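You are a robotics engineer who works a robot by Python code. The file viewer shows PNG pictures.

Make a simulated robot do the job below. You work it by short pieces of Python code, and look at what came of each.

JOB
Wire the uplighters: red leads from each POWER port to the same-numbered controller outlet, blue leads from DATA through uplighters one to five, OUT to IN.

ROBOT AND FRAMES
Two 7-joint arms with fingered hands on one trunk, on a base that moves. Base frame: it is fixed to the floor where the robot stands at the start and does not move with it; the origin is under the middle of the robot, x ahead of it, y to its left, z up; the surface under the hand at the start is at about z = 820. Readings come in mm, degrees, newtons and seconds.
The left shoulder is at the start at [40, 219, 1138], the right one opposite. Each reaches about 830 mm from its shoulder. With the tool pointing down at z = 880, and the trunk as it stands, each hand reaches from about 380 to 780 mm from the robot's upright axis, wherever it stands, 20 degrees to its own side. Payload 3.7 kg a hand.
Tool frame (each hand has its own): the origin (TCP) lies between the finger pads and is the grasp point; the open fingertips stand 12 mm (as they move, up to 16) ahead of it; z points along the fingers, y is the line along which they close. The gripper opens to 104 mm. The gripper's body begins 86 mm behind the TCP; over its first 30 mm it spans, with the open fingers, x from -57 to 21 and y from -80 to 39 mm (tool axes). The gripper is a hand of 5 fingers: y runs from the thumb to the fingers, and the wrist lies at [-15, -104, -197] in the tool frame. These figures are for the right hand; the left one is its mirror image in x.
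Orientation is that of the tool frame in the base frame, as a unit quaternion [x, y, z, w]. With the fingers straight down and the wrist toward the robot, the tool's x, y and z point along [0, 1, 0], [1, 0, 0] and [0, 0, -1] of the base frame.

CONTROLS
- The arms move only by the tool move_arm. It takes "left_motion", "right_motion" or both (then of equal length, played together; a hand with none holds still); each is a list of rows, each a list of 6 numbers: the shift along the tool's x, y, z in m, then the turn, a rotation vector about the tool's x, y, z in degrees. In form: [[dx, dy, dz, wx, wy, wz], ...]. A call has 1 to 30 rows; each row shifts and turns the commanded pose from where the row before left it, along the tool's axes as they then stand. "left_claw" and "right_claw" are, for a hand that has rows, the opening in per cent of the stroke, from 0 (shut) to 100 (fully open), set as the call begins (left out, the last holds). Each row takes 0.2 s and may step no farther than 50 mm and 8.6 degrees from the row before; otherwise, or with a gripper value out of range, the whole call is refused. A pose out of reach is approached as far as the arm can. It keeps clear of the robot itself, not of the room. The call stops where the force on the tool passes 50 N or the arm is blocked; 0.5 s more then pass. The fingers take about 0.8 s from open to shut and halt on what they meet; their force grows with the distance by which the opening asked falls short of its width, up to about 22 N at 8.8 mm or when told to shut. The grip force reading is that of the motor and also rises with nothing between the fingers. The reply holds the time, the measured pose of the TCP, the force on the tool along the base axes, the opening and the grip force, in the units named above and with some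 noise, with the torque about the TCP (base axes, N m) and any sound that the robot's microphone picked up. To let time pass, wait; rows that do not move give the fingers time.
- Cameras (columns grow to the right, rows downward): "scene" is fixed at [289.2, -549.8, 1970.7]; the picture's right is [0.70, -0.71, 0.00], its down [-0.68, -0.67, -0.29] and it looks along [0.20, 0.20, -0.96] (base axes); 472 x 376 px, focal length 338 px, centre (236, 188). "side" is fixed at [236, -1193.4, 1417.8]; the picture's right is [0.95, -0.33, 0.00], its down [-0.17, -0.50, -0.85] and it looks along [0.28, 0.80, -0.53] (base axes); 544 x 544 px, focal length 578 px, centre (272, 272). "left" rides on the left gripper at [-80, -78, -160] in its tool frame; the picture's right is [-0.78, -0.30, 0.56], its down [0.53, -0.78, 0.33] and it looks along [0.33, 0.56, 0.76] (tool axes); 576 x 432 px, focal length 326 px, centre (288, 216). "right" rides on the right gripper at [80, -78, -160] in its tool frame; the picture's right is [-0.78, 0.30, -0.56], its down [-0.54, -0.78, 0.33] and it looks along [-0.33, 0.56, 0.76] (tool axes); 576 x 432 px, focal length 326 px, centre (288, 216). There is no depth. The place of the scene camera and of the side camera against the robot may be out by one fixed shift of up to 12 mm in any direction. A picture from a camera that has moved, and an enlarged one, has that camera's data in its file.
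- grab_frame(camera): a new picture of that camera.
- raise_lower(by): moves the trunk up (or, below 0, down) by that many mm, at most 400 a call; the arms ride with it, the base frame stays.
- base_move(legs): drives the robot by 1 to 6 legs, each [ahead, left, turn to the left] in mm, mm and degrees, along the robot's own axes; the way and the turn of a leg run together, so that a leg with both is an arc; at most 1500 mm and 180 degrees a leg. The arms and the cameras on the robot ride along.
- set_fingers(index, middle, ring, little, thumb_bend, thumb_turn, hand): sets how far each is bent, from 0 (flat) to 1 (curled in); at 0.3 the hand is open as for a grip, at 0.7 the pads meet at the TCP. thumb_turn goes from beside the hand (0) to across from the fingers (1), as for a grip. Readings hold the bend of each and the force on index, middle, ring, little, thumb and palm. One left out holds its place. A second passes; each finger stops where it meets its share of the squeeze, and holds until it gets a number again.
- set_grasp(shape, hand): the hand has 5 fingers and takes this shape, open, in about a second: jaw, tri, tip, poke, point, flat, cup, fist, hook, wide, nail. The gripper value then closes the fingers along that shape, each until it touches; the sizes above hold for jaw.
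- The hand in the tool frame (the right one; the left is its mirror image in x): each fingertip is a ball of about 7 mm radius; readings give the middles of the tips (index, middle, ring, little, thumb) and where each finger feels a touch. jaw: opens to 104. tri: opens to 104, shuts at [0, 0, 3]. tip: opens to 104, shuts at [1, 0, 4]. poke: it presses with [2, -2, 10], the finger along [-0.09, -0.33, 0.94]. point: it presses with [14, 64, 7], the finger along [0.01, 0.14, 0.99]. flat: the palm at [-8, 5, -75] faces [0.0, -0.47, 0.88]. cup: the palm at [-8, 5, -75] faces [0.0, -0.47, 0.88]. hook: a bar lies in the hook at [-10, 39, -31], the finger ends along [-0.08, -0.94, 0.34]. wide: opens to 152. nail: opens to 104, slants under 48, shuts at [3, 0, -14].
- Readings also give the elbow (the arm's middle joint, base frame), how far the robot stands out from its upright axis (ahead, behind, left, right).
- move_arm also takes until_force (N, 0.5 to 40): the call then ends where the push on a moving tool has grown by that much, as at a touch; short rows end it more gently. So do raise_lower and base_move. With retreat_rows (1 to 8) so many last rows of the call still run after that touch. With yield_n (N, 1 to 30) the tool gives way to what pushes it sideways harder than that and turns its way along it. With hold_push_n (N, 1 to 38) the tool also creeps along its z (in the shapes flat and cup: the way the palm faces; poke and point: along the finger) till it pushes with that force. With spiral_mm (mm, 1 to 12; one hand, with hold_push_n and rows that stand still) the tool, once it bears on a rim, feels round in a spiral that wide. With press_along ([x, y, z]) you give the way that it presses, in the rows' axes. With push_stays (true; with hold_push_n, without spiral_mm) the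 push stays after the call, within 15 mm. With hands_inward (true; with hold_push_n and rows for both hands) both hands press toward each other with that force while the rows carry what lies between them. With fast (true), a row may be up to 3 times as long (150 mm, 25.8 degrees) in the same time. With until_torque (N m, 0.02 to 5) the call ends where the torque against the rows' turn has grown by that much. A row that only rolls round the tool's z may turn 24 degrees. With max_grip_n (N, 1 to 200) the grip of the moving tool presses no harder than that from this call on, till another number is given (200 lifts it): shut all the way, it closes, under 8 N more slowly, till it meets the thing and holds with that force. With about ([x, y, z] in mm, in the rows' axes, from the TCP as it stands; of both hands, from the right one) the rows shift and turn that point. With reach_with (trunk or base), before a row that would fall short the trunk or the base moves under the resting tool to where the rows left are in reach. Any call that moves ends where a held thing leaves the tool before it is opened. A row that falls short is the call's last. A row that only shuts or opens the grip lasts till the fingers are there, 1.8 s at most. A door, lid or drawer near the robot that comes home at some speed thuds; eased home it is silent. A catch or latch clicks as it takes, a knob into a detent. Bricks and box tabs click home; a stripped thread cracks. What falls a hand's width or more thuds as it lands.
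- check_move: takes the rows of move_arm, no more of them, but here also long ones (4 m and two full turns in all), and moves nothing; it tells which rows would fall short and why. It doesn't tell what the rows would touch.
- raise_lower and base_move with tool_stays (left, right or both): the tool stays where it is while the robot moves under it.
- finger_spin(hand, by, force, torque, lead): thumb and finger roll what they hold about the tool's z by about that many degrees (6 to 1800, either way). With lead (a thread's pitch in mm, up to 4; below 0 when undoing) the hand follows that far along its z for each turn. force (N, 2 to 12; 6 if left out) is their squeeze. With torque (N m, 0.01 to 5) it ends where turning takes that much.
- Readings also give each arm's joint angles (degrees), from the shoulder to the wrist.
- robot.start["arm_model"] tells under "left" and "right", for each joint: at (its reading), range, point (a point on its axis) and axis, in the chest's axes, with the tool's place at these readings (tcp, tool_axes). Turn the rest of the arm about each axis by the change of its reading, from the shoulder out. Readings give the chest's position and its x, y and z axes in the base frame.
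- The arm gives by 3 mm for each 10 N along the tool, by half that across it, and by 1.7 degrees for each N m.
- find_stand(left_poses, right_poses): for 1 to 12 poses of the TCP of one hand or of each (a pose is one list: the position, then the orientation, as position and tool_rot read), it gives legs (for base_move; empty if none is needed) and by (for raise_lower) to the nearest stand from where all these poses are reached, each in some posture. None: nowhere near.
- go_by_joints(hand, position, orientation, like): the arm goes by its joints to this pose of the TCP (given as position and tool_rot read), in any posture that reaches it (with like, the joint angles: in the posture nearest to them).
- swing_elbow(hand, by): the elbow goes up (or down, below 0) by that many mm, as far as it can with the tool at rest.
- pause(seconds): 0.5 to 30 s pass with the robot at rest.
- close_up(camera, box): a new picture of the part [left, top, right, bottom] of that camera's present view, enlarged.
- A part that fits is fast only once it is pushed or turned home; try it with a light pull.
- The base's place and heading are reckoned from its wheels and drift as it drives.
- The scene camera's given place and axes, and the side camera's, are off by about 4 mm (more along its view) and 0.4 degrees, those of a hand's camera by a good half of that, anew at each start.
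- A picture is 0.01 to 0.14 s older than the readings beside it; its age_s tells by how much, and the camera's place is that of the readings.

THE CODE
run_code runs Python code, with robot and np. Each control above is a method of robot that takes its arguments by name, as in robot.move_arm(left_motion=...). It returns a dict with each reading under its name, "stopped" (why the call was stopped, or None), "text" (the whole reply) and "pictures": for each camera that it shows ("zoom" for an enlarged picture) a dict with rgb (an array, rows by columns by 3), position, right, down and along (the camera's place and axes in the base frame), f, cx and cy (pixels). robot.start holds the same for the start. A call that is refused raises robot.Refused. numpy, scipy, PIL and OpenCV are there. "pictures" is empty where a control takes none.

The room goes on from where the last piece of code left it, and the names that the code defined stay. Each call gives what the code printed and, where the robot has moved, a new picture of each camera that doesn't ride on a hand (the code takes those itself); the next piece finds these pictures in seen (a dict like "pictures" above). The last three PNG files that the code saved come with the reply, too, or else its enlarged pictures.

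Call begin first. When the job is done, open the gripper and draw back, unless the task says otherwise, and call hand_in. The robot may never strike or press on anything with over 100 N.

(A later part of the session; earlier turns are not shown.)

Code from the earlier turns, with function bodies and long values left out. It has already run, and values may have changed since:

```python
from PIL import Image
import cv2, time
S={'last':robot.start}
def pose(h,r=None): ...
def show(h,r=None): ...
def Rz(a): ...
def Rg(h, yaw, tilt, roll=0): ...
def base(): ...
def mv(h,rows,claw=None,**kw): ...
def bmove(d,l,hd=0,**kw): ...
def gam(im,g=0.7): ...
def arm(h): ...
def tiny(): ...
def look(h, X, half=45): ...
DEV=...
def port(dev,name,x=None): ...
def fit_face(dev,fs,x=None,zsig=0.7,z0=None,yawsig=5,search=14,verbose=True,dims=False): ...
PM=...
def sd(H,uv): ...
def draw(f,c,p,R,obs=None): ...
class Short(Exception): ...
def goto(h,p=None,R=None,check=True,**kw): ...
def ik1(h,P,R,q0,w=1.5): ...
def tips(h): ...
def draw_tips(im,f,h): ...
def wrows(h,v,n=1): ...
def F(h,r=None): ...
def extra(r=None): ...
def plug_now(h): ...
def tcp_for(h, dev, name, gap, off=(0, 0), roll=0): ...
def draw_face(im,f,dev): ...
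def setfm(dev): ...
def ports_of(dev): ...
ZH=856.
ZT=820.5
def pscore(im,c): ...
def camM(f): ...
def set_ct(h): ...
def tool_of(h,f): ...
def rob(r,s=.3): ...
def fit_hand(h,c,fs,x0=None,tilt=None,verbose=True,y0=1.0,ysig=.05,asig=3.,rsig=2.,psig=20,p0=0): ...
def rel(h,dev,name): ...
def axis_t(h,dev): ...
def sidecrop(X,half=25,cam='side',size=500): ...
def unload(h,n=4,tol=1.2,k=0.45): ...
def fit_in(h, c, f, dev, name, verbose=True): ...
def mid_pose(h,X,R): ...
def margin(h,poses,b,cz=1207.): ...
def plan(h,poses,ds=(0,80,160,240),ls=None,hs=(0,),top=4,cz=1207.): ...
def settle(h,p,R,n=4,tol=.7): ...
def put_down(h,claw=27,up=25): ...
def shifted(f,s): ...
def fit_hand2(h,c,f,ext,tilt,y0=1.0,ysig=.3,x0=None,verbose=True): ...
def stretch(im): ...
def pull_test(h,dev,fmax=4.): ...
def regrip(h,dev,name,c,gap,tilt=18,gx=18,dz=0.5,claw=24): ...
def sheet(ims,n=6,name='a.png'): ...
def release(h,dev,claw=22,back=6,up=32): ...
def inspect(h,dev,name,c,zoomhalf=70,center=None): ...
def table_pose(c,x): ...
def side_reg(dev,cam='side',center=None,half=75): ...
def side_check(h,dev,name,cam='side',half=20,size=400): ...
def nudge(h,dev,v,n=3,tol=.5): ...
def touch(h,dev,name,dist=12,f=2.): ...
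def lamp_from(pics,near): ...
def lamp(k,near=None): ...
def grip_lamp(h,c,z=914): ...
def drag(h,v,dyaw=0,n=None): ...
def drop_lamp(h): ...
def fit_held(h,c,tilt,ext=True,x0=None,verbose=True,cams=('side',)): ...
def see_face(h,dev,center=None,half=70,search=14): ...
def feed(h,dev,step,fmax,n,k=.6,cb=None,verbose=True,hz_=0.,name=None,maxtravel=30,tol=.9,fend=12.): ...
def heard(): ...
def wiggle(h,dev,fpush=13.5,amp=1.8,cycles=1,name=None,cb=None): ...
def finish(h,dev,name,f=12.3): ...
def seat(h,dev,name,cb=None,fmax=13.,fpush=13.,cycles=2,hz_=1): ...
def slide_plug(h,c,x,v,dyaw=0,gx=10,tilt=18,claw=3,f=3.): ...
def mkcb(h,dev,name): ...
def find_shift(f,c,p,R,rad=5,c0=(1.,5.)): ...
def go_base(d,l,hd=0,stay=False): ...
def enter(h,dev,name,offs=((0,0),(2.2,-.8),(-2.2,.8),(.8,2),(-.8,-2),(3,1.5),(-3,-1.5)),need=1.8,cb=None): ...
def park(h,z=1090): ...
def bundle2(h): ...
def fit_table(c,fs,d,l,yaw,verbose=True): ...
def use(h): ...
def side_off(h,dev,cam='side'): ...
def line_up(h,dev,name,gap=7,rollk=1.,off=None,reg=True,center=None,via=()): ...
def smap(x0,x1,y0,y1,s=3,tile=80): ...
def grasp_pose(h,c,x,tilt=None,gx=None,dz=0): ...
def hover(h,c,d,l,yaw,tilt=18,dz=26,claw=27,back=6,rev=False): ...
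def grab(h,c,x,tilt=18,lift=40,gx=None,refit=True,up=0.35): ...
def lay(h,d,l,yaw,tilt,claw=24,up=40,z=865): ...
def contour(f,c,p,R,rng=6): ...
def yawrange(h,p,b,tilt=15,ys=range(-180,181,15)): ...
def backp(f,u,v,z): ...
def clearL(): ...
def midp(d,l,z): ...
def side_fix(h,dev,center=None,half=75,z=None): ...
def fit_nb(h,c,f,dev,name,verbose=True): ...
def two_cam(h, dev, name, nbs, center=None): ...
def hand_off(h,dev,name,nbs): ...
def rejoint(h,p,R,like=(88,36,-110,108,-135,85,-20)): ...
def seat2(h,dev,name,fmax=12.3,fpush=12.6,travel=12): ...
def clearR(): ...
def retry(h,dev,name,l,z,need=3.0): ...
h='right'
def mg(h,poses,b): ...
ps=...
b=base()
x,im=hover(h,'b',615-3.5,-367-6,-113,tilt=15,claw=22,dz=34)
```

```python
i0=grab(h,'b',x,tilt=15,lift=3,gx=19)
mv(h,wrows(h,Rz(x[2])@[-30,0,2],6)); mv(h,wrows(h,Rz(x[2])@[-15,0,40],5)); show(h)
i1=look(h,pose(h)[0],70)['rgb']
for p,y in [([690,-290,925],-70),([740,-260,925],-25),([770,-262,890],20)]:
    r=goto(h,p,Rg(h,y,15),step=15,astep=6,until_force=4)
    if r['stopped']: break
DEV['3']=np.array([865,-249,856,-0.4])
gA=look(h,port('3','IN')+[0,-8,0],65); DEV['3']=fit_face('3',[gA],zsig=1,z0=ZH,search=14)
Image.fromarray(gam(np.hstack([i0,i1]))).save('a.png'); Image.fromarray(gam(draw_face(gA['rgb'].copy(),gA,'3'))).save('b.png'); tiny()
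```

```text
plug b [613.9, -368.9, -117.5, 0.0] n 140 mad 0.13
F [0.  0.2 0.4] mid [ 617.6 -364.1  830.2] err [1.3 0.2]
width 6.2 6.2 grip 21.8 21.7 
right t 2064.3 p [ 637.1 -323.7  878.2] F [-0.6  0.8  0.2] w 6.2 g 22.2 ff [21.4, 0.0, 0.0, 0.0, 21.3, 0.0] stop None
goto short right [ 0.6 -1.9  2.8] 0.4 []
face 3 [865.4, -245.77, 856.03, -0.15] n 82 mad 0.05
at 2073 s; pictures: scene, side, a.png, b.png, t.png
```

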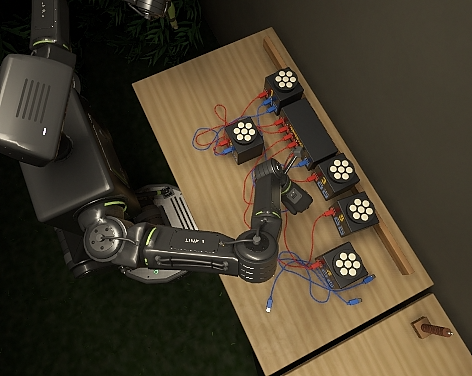

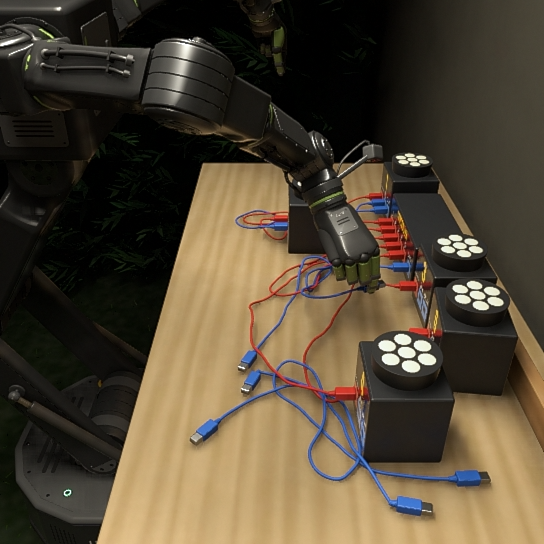

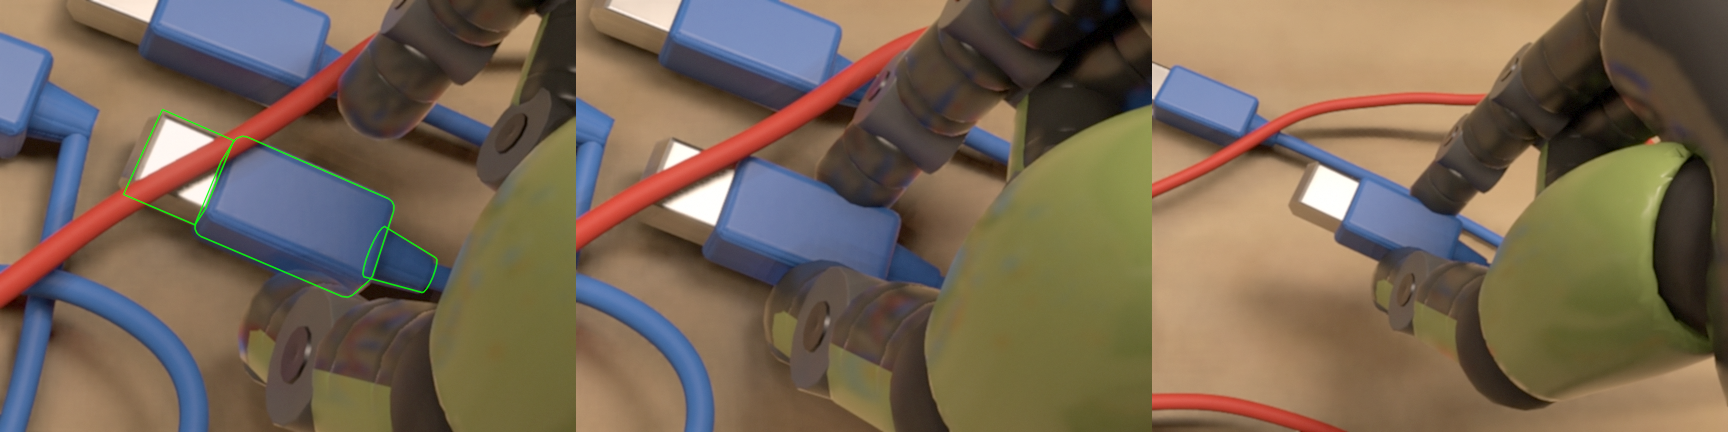

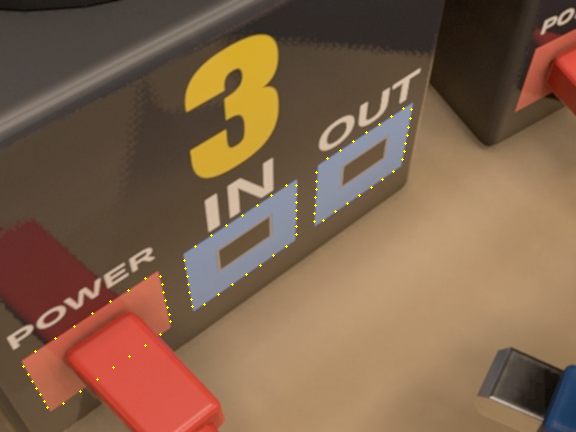

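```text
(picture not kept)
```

```python
goto(h,[812,-262,868],Rg(h,0,15),step=10,astep=6,until_force=4)
i1=fit_held(h,'b',15,x0=[19,2,-1.5,0,0,0]); Image.fromarray(gam(i1)).save('b.png')
im=line_up(h,'3','IN',gap=5,via=([-6,-4,2],))
eh,t,i2=hand_off(h,'3','IN',[('P','r')])
Image.fromarray(np.hstack([im,gam(i2)])).save('a.png'); tiny(); show(h)
```

```text
held [20.0, 4.7, -1.5, 0.2, 0.2, 2.6, 1.6, 0.7] n 276 mad 0.16
reg side 3 [1.8 1.3] n 76 mad 0.31
side asks [0.2 0.5]
settle [0.6 0.7 0.3] rel [-4.4  1.1  0.7] F [ 0.2  0.6 -0.1]
nb 3 P gap,l,yaw [-0.4, 0.6, -0.8] n 90 mad 0.16
hand cam asks dl+-0.47 dz = 2.0 rel [-2.2 -0.1  2.6]
right t 2080.2 p [ 828.1 -249.3  861.8] F [ 0.2  0.6 -0.1] w 6.6 g 22.5 ff [22.5, 0.1, 0.1, 0.1, 22.6, 0.0] stop None
at 2080 s; pictures: scene, side, b.png, a.png, t.png
```

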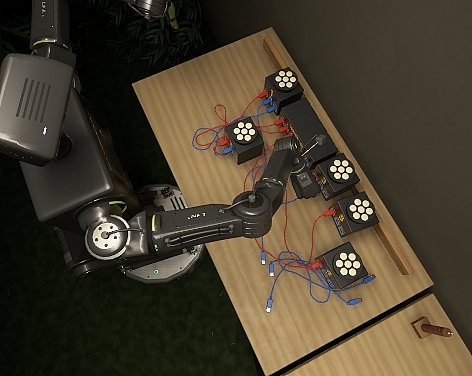

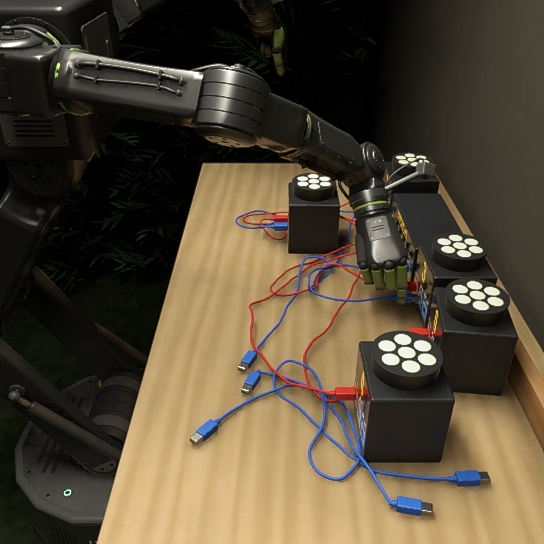

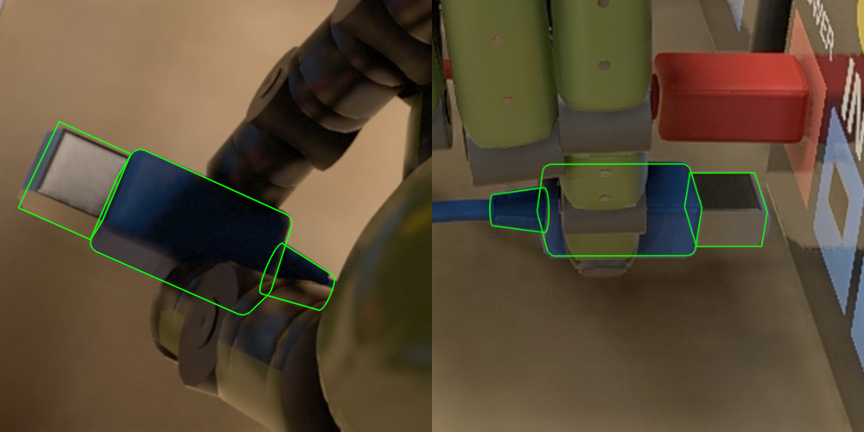

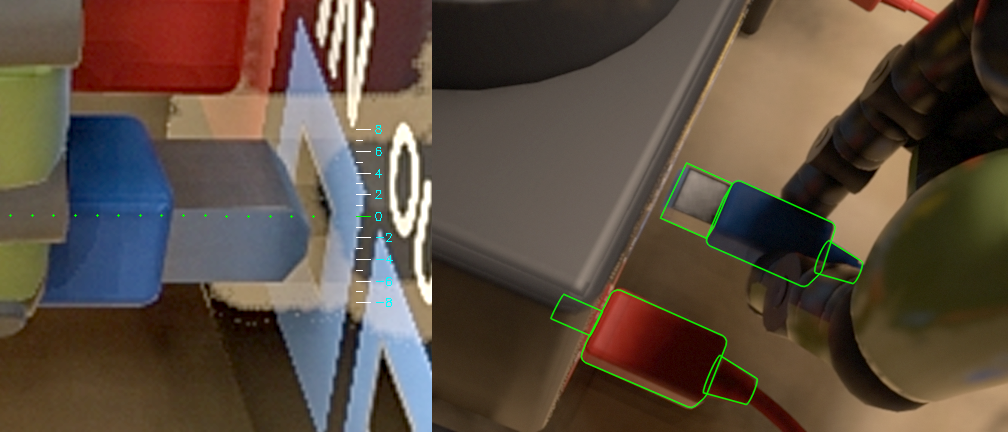

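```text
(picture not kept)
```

```python
mv(h,[[0]*6]*2); print(rel(h,'3','IN')); eh,t,i2=hand_off(h,'3','IN',[('P','r')])
dl=(eh-0.1)/(1-t*0.53); nudge(h,'3',[0,dl,-0.2-0.53*dl]); r0=rel(h,'3','IN'); print(r0)
ims=[side_check(h,'3','IN',size=300)]
ok=enter(h,'3','IN',offs=((0,0),),need=3.0); print(ok)
ims.append(side_check(h,'3','IN',size=300))
if ok:
    ok2=seat(h,'3','IN',fmax=12.5); print('seated',ok2); show(h); ims.append(side_check(h,'3','IN',size=300))
Image.fromarray(np.hstack(ims)).save('a.png'); tiny()
```

```text
[-4.7  0.9  0.1]
nb 3 P gap,l,yaw [2.2, -0.1, -0.6] n 92 mad 0.11
hand cam asks dl+-0.47 dz = 2.1 rel [-4.9 -1.1  2.4]
[-4.1  2.2 -0.3]
try (0, 0) end [ 5.6  2.4 -0.7 -4.8 -0.1  0.4] max 5.6
True
feed 9 snap True
[[  5.2   2.1  -0.1  -6.6   0.    0.4]
 [  7.5   1.7   0.8  -8.9  -0.4   1.3]
 [  9.9   1.8   0.2 -10.1  -0.4   0.6]
 [ 12.4   2.6   0.4  -8.8  -0.3   0.6]
 [ 12.7   2.5  -0.5 -13.    0.8   0.6]]
seated True
right t 2101.4 p [ 845.2 -247.8  860.7] F [-13.2  -0.    0.7] w 6.3 g 21.8 ff [21.0, 0.0, 0.1, 0.1, 21.8, 0.1] stop None
at 2101 s; pictures: scene, side, a.png, t.png
```

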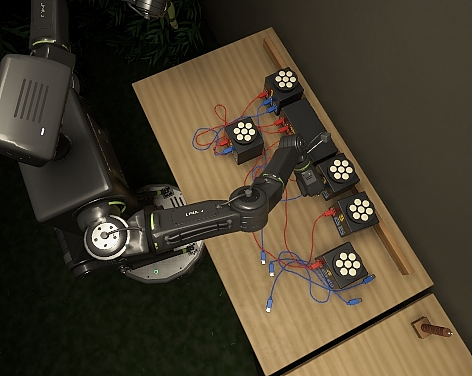

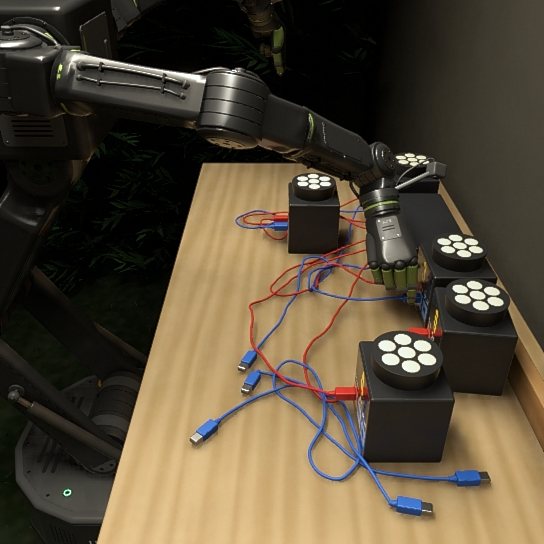

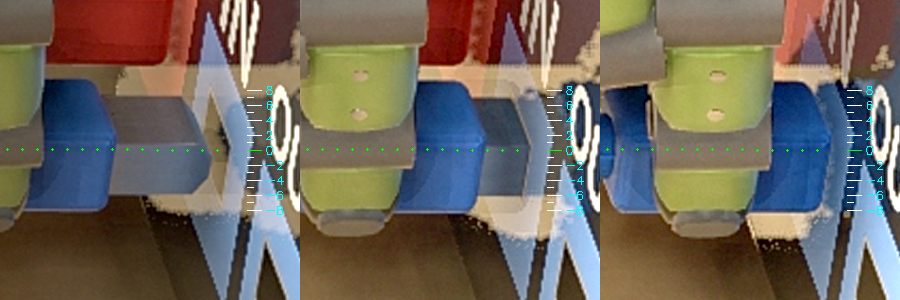

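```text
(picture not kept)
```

```python
release(h,'3',claw=17,back=10)
goto(h,[770,-280,990],step=15,until_force=5)
goto(h,[620,-380,980],Rg(h,-55,15)); goto(h,[580,-378,930],Rg(h,-110,15))
x,im=hover(h,'b',580-1.5,-372-3,-115,tilt=15,claw=22,dz=34)
Image.fromarray(gam(im)).save('a.png'); Image.fromarray(gam(look('side',[590,-370,835],50)['rgb'])).save('b.png'); tiny(); arm(h)
```

```text
goto short right [-3.1  1.4  0.6] 0.2 []
goto short right [ 2.1 -2.5 -0.7] 0.2 []
plug b [582.9, -375.4, -114.8, -0.0] n 122 mad 0.05
right q [  86.3   51.  -115.8   78.8  -65.8   95.8   53.2] elbow [ 465.2 -450.6 1193.4] chest [ 216.1    4.5 1214.1]
at 2123 s; pictures: scene, side, a.png, b.png, t.png
```

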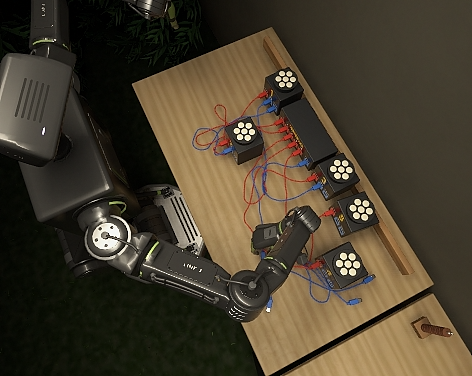

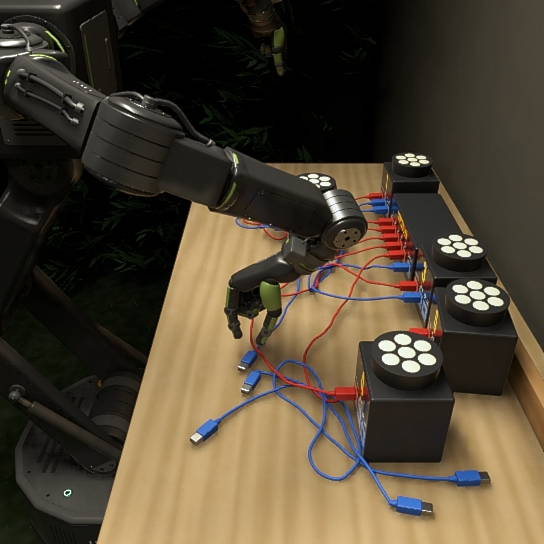

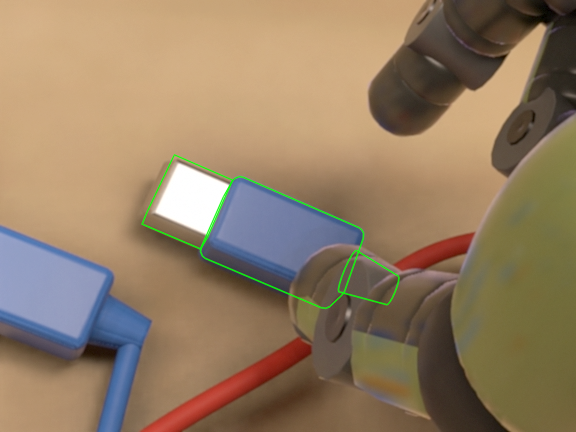

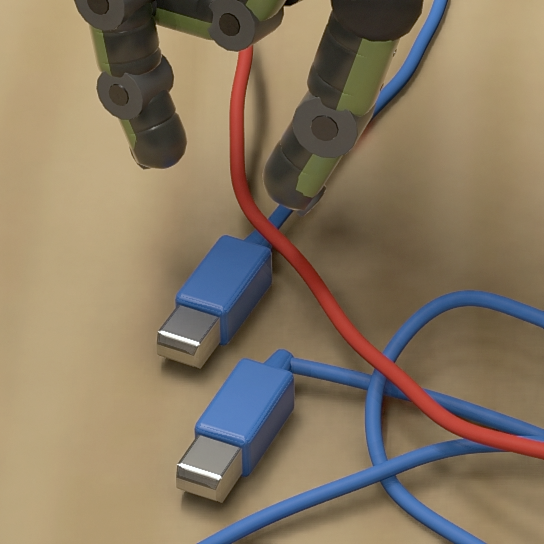

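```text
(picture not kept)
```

```python
def grab_back(h,c,x,tilt,gx0,gx,lift=40,up=0.35):
    p,R=grasp_pose(h,c,x,tilt,gx0,dz=16); goto(h,p,R); f=look(h,[x[0],x[1],826],45)
    p,R=grasp_pose(h,c,x,tilt,gx0,dz=10); settle(h,p,R,n=2,tol=1.0)
    r=mv(h,wrows(h,[0,0,-13],13),until_force=2.5); mv(h,[[0]*6]*2); mid=pose(h)[0]+pose(h)[1]@[0,0,3.6]; print(mid,F(h))
    if mid[2]>ZT+11: raise Exception('fingers stand high')
    p1,_=grasp_pose(h,c,x,tilt,gx); e=p1-pose(h)[0]; e[2]=1.2+0.35*F(h)[2]; mv(h,wrows(h,[0,0,e[2]])); e[2]=0; mv(h,wrows(h,e,4)+[[0]*6]*2)
    e=p1-pose(h)[0]; e[2]=0; mv(h,wrows(h,e*.6)+[[0]*6]*2); i1=look(h,[x[0],x[1],826],45)['rgb']
    r=mv(h,wrows(h,[0,0,-3],3),until_force=2.); mv(h,[[0]*6]*2); mv(h,wrows(h,[0,0,up+0.35*max(0,F(h)[2])])+[[0]*6]*2); print(pose(h)[0]+pose(h)[1]@[0,0,3.6],F(h))
    r=mv(h,[[0]*6]*10,claw=0); r=mv(h,wrows(h,[0,0,lift],max(2,int(lift/8)))); show(h)
    return np.hstack([draw(f,c,*table_pose(c,x)),i1,look(h,pose(h)[0],45)['rgb']])
i0=grab_back(h,'b',x,15,4,17,lift=12)
Image.fromarray(gam(i0)).save('a.png'); tiny()
```

```text
[ 578.8 -384.1  833.6] [-0.2  0.1 -0.2]
Traceback (most recent call last):
  File "code203", line 11, in <module>
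    i0=grab_back(h,'b',x,15,4,17,lift=12)
  File "code203", line 5, in grab_back
    if mid[2]>ZT+11: raise Exception('fingers stand high')
                     ^^^^^^^^^^^^^^^^^^^^^^^^^^^^^^^^^^^^^
Exception: fingers stand high
at 2128 s; pictures: scene, side, 4074_zoom.png
```

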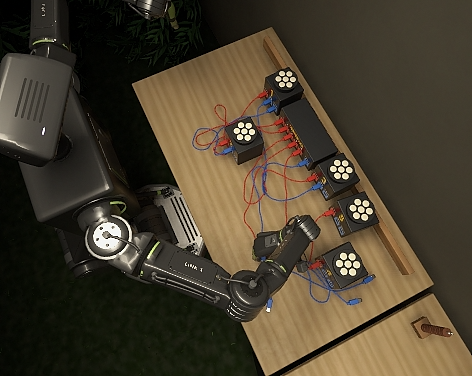

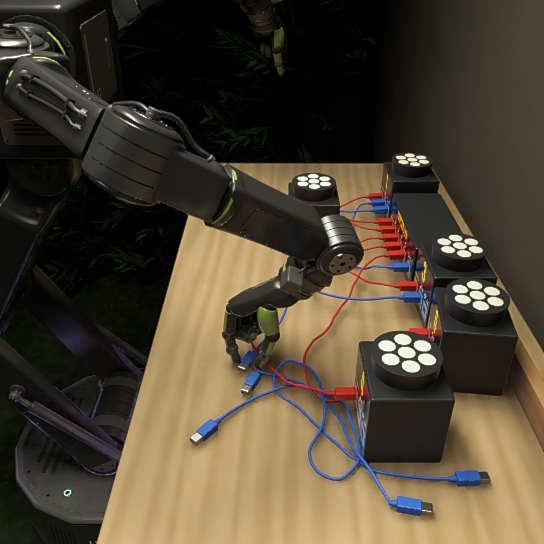

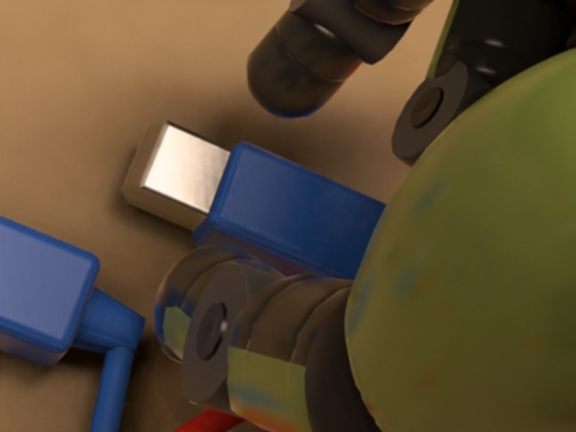

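```python
i0=look(h,[x[0],x[1],826],45)['rgb']; s0=cv2.resize(look('side',[590,-380,835],35)['rgb'],(432,432))
r=mv(h,wrows(h,[0,0,-7],7),until_force=2.5); print(r['stopped']); mv(h,[[0]*6]*2); mid=pose(h)[0]+pose(h)[1]@[0,0,3.6]; print(mid,F(h),S['last'].get(h+'_touch'))
Image.fromarray(gam(np.hstack([i0,s0,cv2.resize(look('side',[590,-380,835],35)['rgb'],(432,432))]))).save('a.png'); tiny()
```

```text
stopped in row 7 (right hand): the force on the tool changed by as much as was asked; the commanded pose now lies on the row's line, as far along as the tool got
[ 579.7 -384.5  829.5] [-0.3 -0.1 -0.2] None
at 2130 s; pictures: scene, side, a.png, t.png
```

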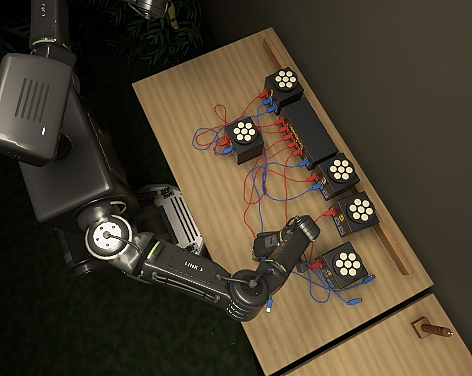

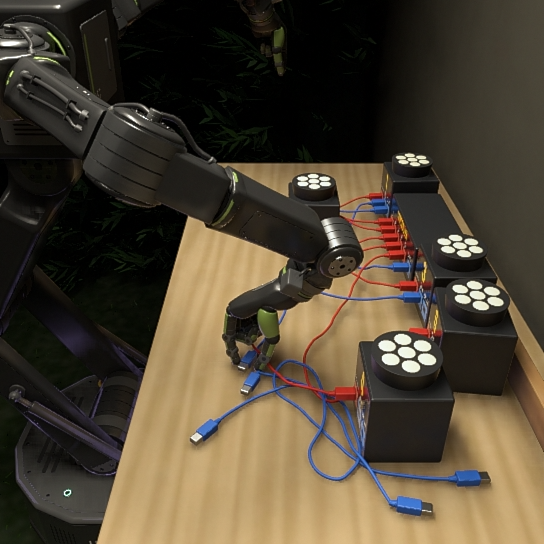

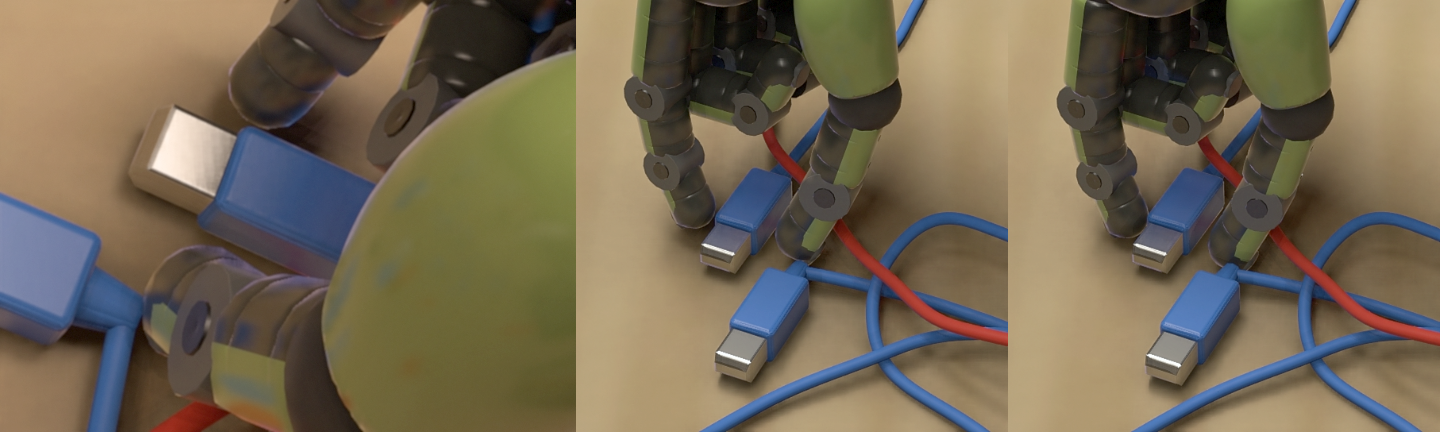

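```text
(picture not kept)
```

```python
p1,_=grasp_pose(h,'b',x,15,17); mv(h,wrows(h,[0,0,0.8])); e=p1-pose(h)[0]; e[2]=0; mv(h,wrows(h,e,4)+[[0]*6]*2)
e=p1-pose(h)[0]; e[2]=0; mv(h,wrows(h,e*.6)+[[0]*6]*2); i1=look(h,[x[0],x[1],826],45)['rgb']
r=mv(h,wrows(h,[0,0,-3],3),until_force=2.); mv(h,[[0]*6]*2); mv(h,wrows(h,[0,0,0.35+0.35*max(0,F(h)[2])])+[[0]*6]*2); print(pose(h)[0]+pose(h)[1]@[0,0,3.6],F(h))
r=mv(h,[[0]*6]*10,claw=0); r=mv(h,wrows(h,[0,0,10],2)); show(h)
Image.fromarray(gam(np.hstack([i1,look(h,pose(h)[0],45)['rgb'],cv2.resize(look('side',[590,-380,835],35)['rgb'],(432,432))]))).save('a.png'); tiny()
```

```text
[ 583.3 -374.2  829.2] [0.1 0.3 0. ]
right t 2137.9 p [ 583.4 -371.3  843.2] F [-0.1  0.6  0.3] w 3.2 g 22.3 ff [22.4, 0.1, 0.1, 0.0, 22.4, 0.1] stop None
at 2138 s; pictures: scene, side, a.png, t.png
```

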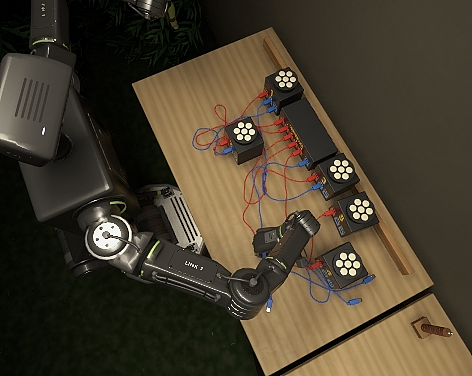

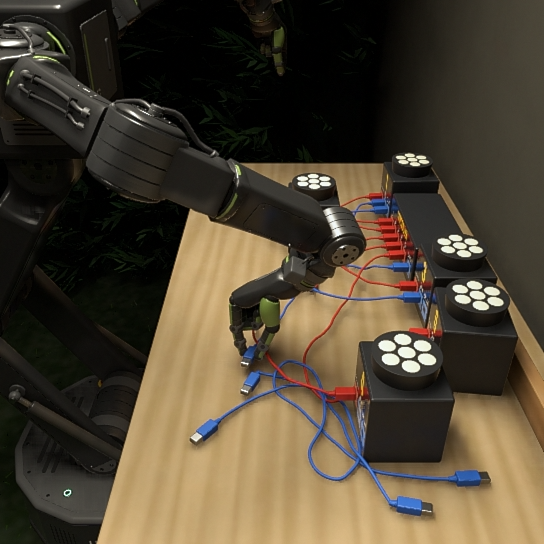

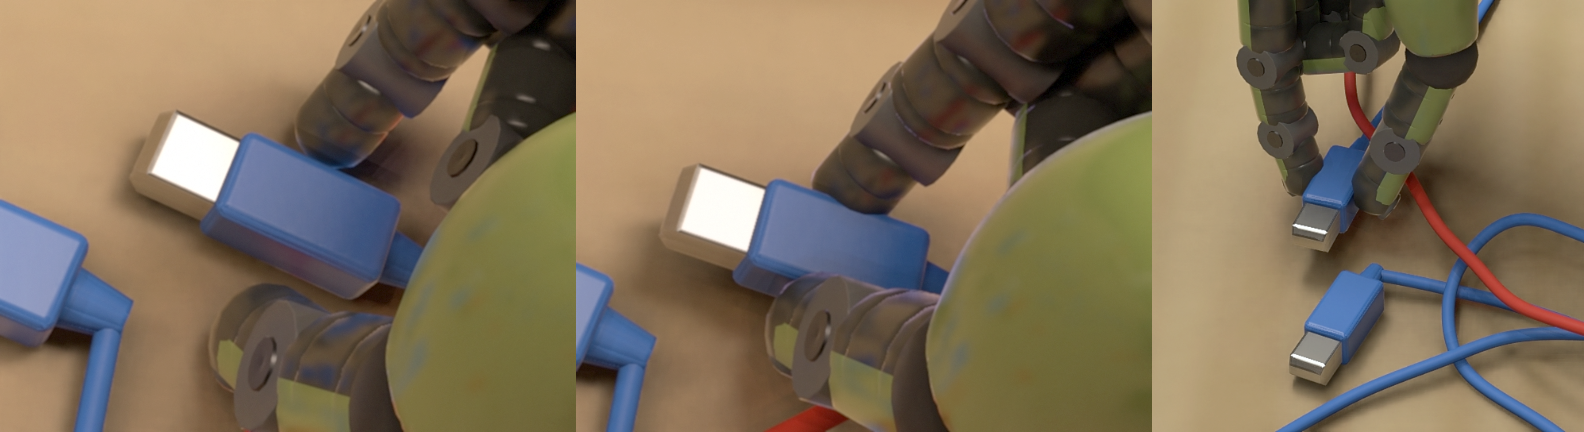

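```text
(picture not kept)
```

```python
for p,y in [([545,-350,860],-110),([520,-280,865],-80),([510,-190,868],-45),([515,-110,872],-15),([535,-45,880],10)]:
    r=goto(h,p,Rg(h,y,15),step=12,astep=6,until_force=4)
    if r['stopped']: break
DEV['2']=np.array([646,5,856,-0.8])
gA=look(h,DEV['2'][:3]+[0,-15,0],65); DEV['2']=fit_face('2',[gA],zsig=1,z0=ZH,search=14)
goto(h,[570,-45,870],Rg(h,0,15),step=10,astep=6,until_force=4)
i1=fit_held(h,'b',15,x0=[17,5,-1.5,6,0,0]); show(h)
Image.fromarray(gam(i1)).save('a.png'); Image.fromarray(gam(draw_face(gA['rgb'].copy(),gA,'2'))).save('b.png'); tiny()
```

```text
face 2 [647.36, 8.13, 856.67, -0.58] n 62 mad 0.05
held [15.1, 2.0, -1.5, -2.8, 3.9, 0.9, 4.3, 2.1] n 325 mad 0.23
right t 2157.6 p [569.3 -44.9 870.2] F [-0.5  0.2  0. ] w 2.9 g 22.3 ff [23.2, 0.0, 0.1, 0.0, 23.3, 0.0] stop None
at 2158 s; pictures: scene, side, a.png, b.png, t.png
```

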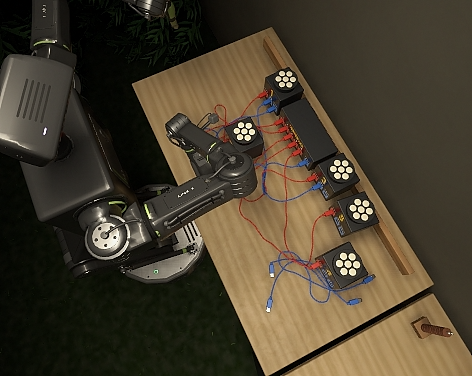

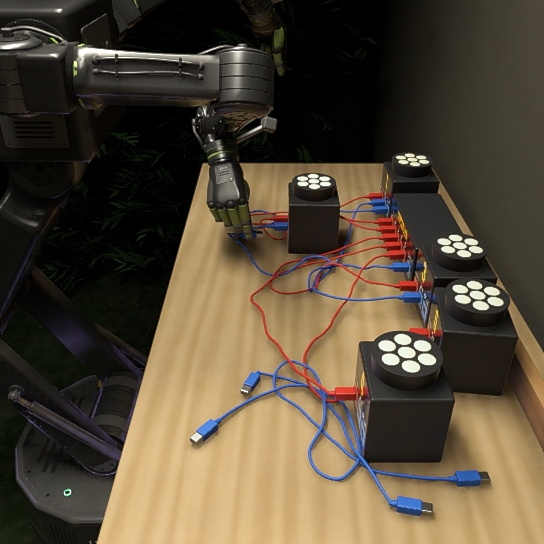

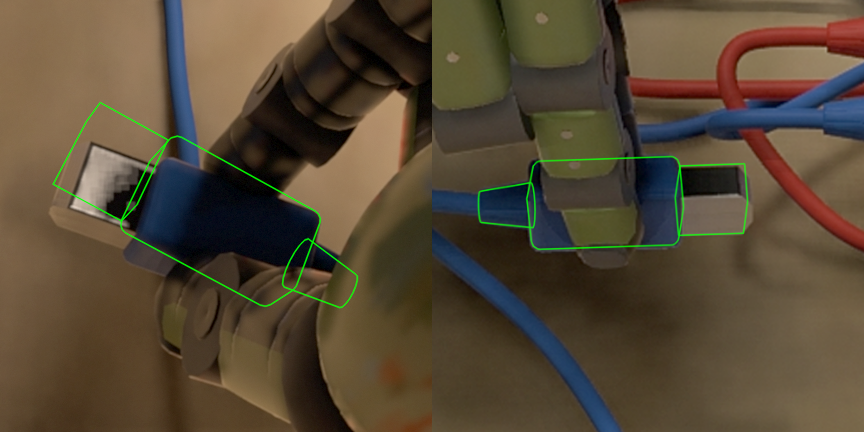

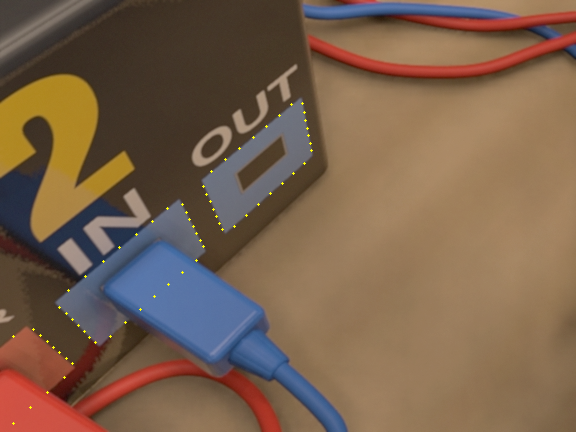

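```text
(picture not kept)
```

```python
lay(h,555,-55,0,15,claw=25,up=26,z=855)
f=look(h,[558,-50,828],55); xb,(pp,RR)=fit_table('b',[f],558,-50,15)
Image.fromarray(gam(draw(f,'b',pp,RR))).save('a.png'); tiny()
```

```text
goto short right [-1.2 -2.8  0.7] 0.4 []
goto short right [2.5 2.7 0.2] 0.3 []
plug b [550.2, -56.4, 20.1, 0.0] n 99 mad 0.21
at 2165 s; pictures: scene, side, a.png, t.png
```

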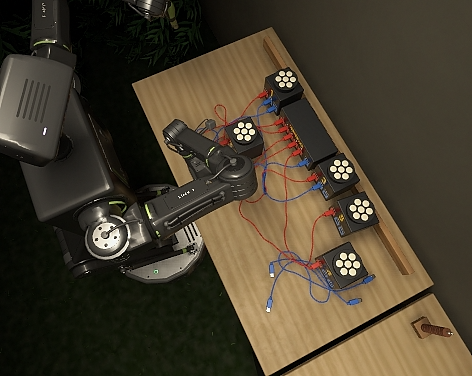

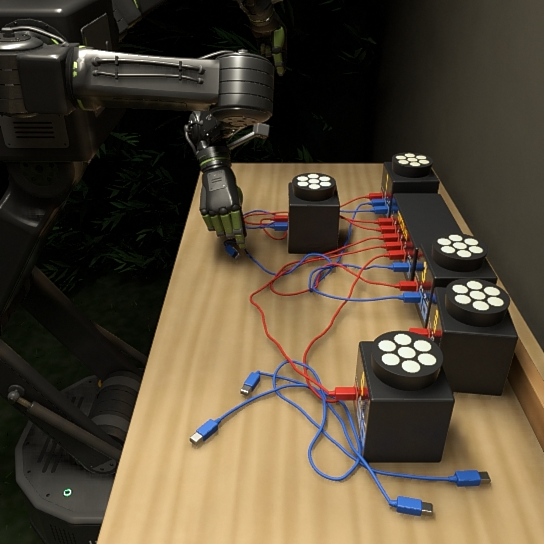

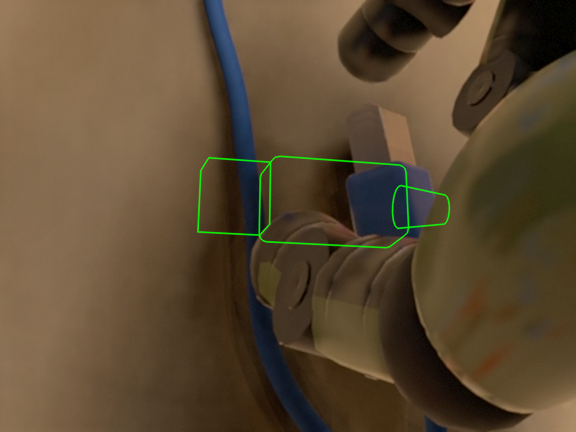

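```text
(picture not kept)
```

```python
goto(h,[545,-75,930],Rg(h,0,15),step=10)
goto(h,[500,-130,930],Rg(h,-10,15),step=15)
f=look(h,[550,-55,828],90)
Image.fromarray(gam(f['rgb'])).save('a.png'); Image.fromarray(gam(look('side',[555,-55,830],50)['rgb'])).save('b.png')
goto(h,[620,-420,1020],Rg(h,0,12))
Image.fromarray(gam(smap(470,900,-380,160,s=2.4))).save('m.png')
```

```text
goto short right [-2.6  1.8  0.2] 0.3 []
at 2173 s; pictures: scene, side, a.png, b.png, m.png
```

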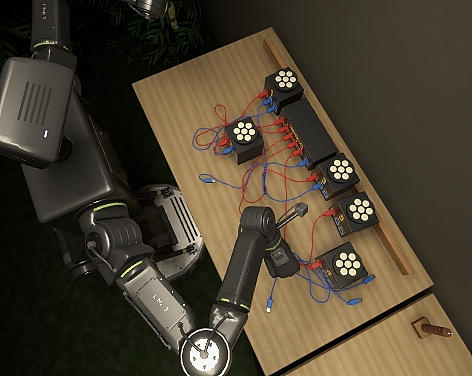

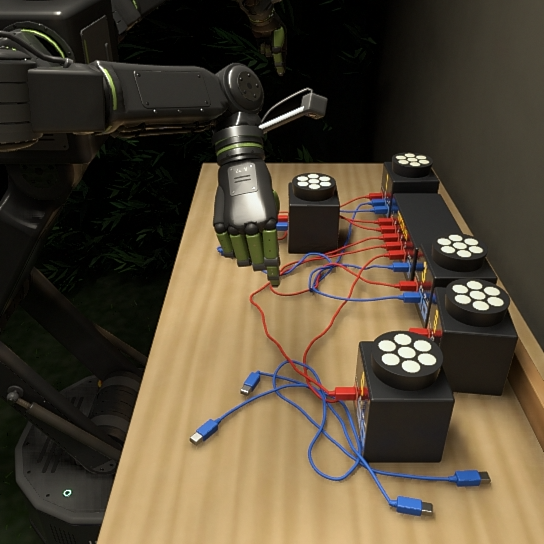

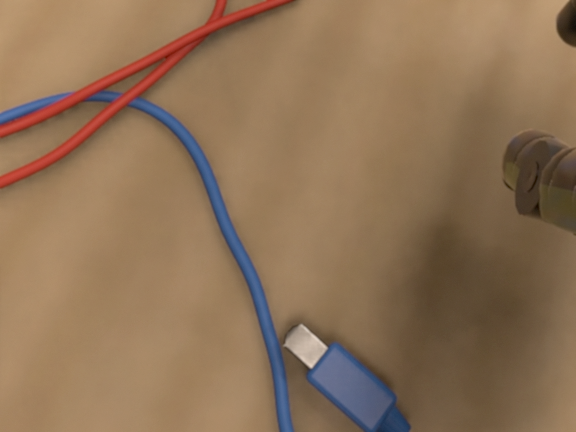

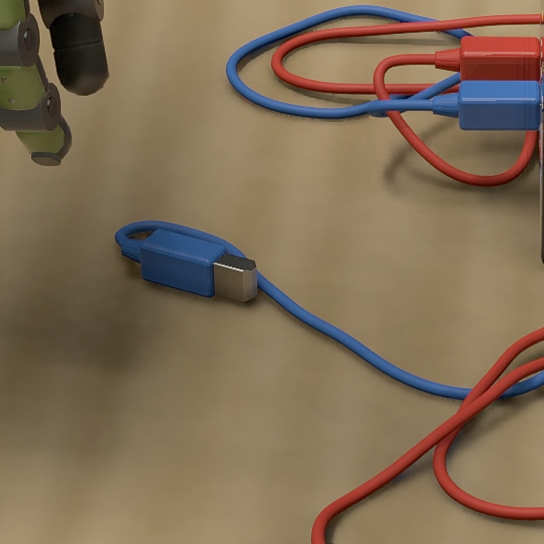

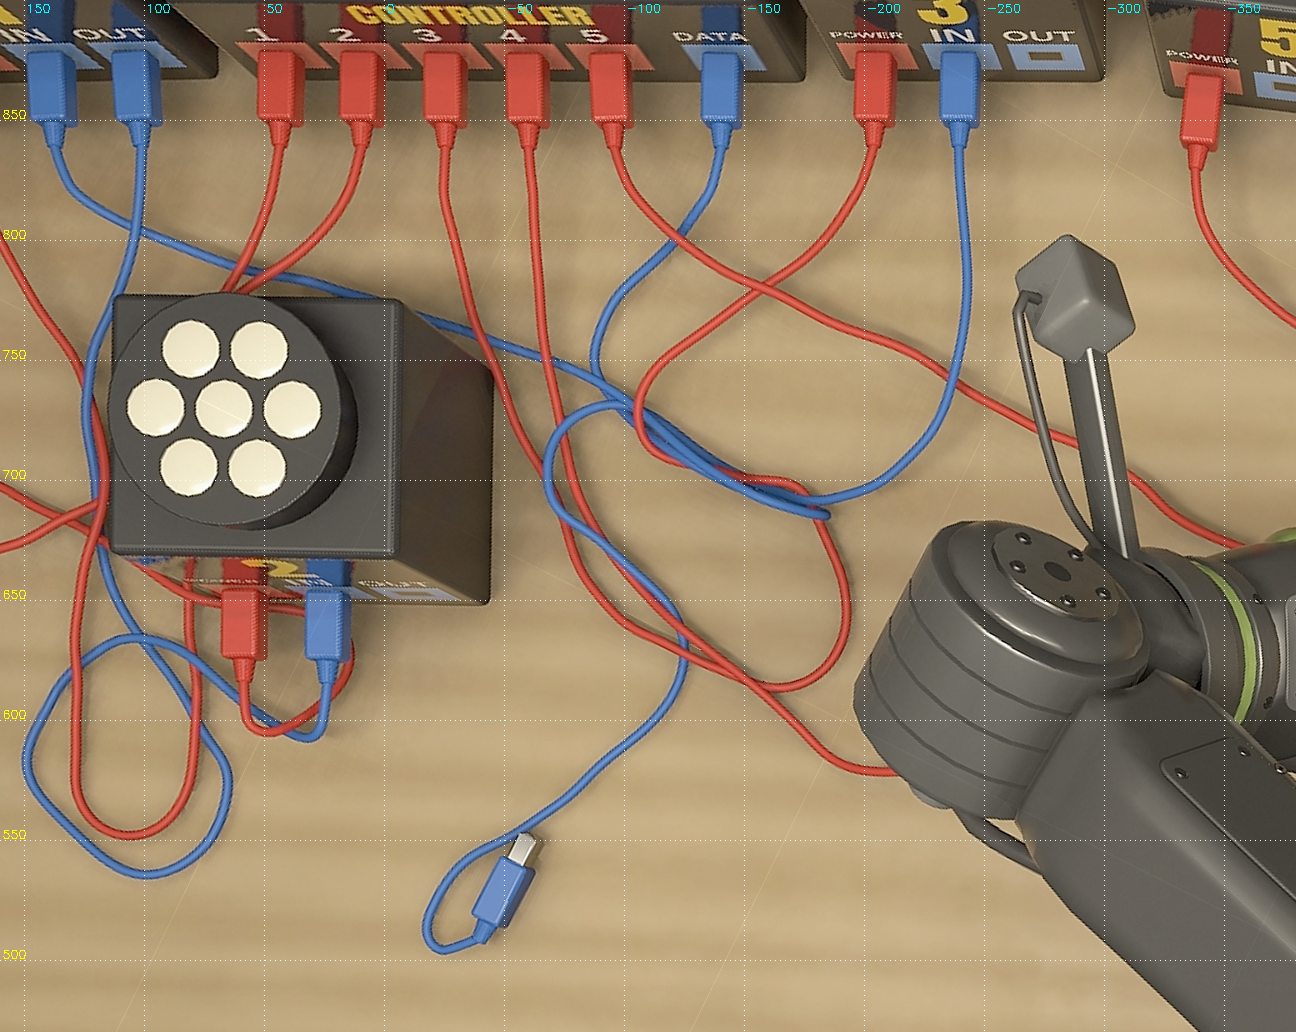

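```python
bmove(160,5,0)
class side_up:
    def __enter__(s): s.o=dict(PM['b']); PM['b'].update(W=s.o['H'],H=s.o['W'],nw=8.,nh=12.)
    def __exit__(s,*a): PM['b'].update(s.o)
goto(h,[540,-110,960],Rg(h,-27,15),claw=18); goto(h,[508,-50,868],Rg(h,-27,15),step=12,until_force=4)
use(h)
with side_up():
    f=look(h,[527,-52,828],55); xs,(pp,RR)=fit_table('b',[f],527,-52,-27); im=draw(f,'b',pp,RR)
Image.fromarray(gam(im)).save('a.png'); tiny()
goto(h,[520,-52,915],Rg(h,20,12))
for y in (60,100,130,153):
    try: goto(h,[525,-52,915],Rg(h,y,12)); arm(h)
    except Short as e: print(y,e); break
print(S['last']["right joints allow a turn about the tool's z of"] if "right joints allow a turn about the tool's z of" in S['last'] else '')
```

```text
base [159.9   5.2  -0.2] None
goto short right [ 3.7  1.  -0.8] 0.2 []
plug b [528.3, -54.3, -27.6, -0.0] n 130 mad 0.07
right q [ 101.    14.  -125.1  132.3 -131.5   88.2  -19.1] elbow [ 507.5 -276.5 1260.9] chest [ 163.6    6.1 1213.1]
right q [ 103.    32.8 -130.   136.3 -152.8   60.5  -57.7] elbow [ 473.8 -372.5 1259.2] chest [ 162.8    5.8 1206.8]
right q [ 102.1   42.5 -126.8  128.6 -136.3   32.9 -105.1] elbow [ 443.  -417.5 1246.3] chest [ 162.6    5.5 1207.2]
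right q [ 107.4   38.8 -132.9  119.6  -90.6   17.2 -164.8] elbow [ 450.2 -402.1 1273.7] chest [ 163.6    6.4 1207.9]
[0.0, 0.0]
at 2191 s; pictures: scene, side, a.png, t.png
```

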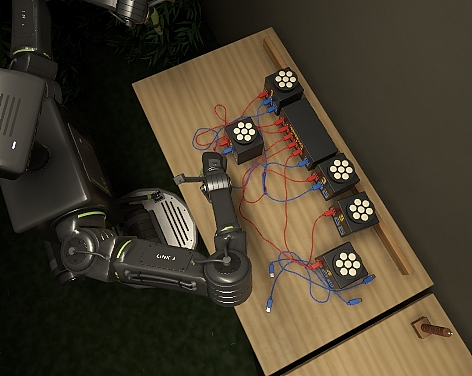

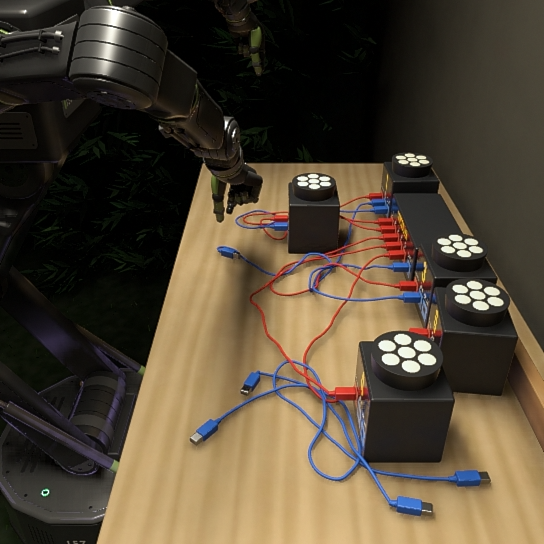

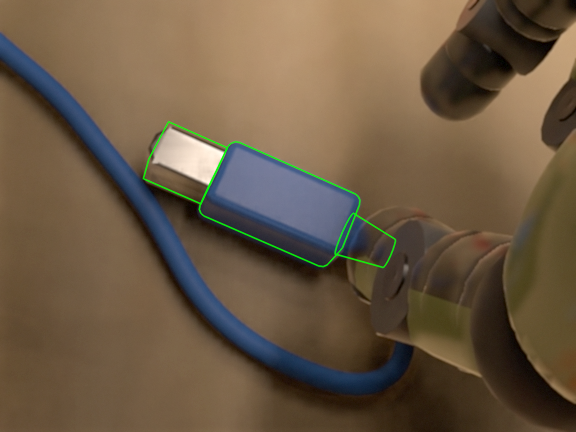

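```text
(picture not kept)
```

```python
bmove(160,-30,0,tool_stays='right'); arm(h)
S['rev']=True; x=np.array([528.3,-54.3,-27.6,0])
p,R=grasp_pose(h,'b',x,12,19,dz=30); goto(h,p,R,claw=18); arm(h)
with side_up():
    f=look(h,[528,-54,828],50); x,(pp,RR)=fit_table('b',[f],*x[:3]); im=draw(f,'b',pp,RR)
Image.fromarray(gam(im)).save('a.png'); tiny()
```

```text
base [160.7 -31.1   0. ] None
right q [ 105.3   32.9 -129.6  118.1  -99.9   18.2 -151.6] elbow [ 470.5 -408.8 1269. ] chest [ 162.3  -30.6 1207.7]
right q [  94.6   32.9 -128.   113.9 -113.8   18.  -145.2] elbow [ 477.2 -411.  1217.4] chest [ 164.2  -29.7 1206.9]
plug b [528.5, -56.1, -27.1, -0.0] n 116 mad 0.18
at 2194 s; pictures: scene, side, a.png, t.png
```

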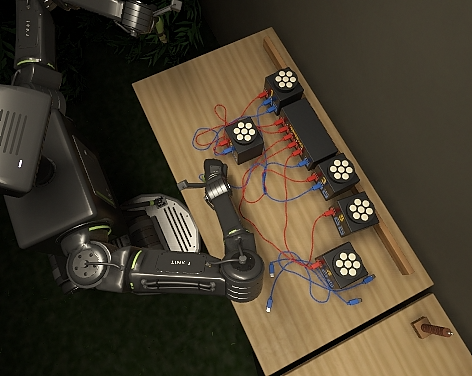

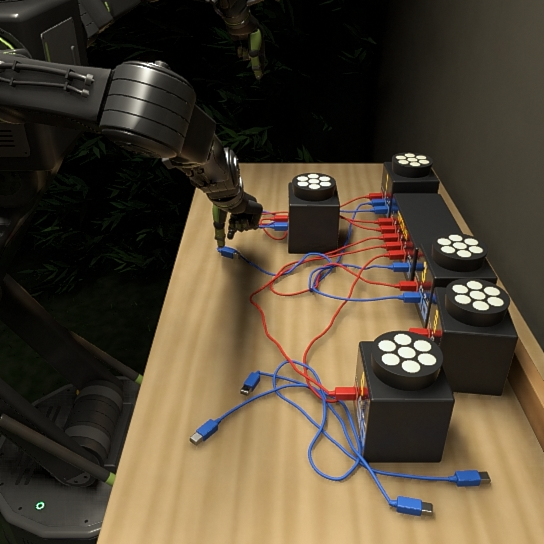

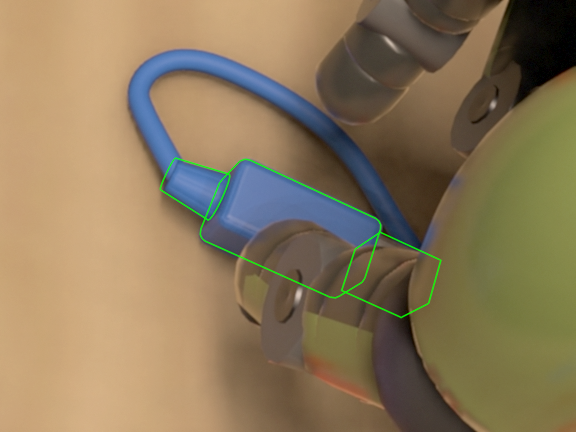

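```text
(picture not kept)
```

```python
mv(h,[[0]*6]*2,claw=17)
with side_up():
    i0=grab(h,'b',x,tilt=12,lift=35,gx=22,refit=False,up=0.6)
Image.fromarray(gam(i0)).save('a.png'); tiny(); show(h)
```

```text
F [ 0.1  0.1 -0.2] mid [521.6 -52.6 830. ] err [ 0.5 -0.3]
width 8.3 8.3 grip 22.0 21.5 
right t 2206.3 p [521.3 -52.4 868. ] F [ 0.5  0.2 -0.8] w 8.3 g 21.5 ff [19.9, 0.0, 0.0, 0.1, 19.9, 0.0] stop None
at 2206 s; pictures: scene, side, a.png, t.png
```

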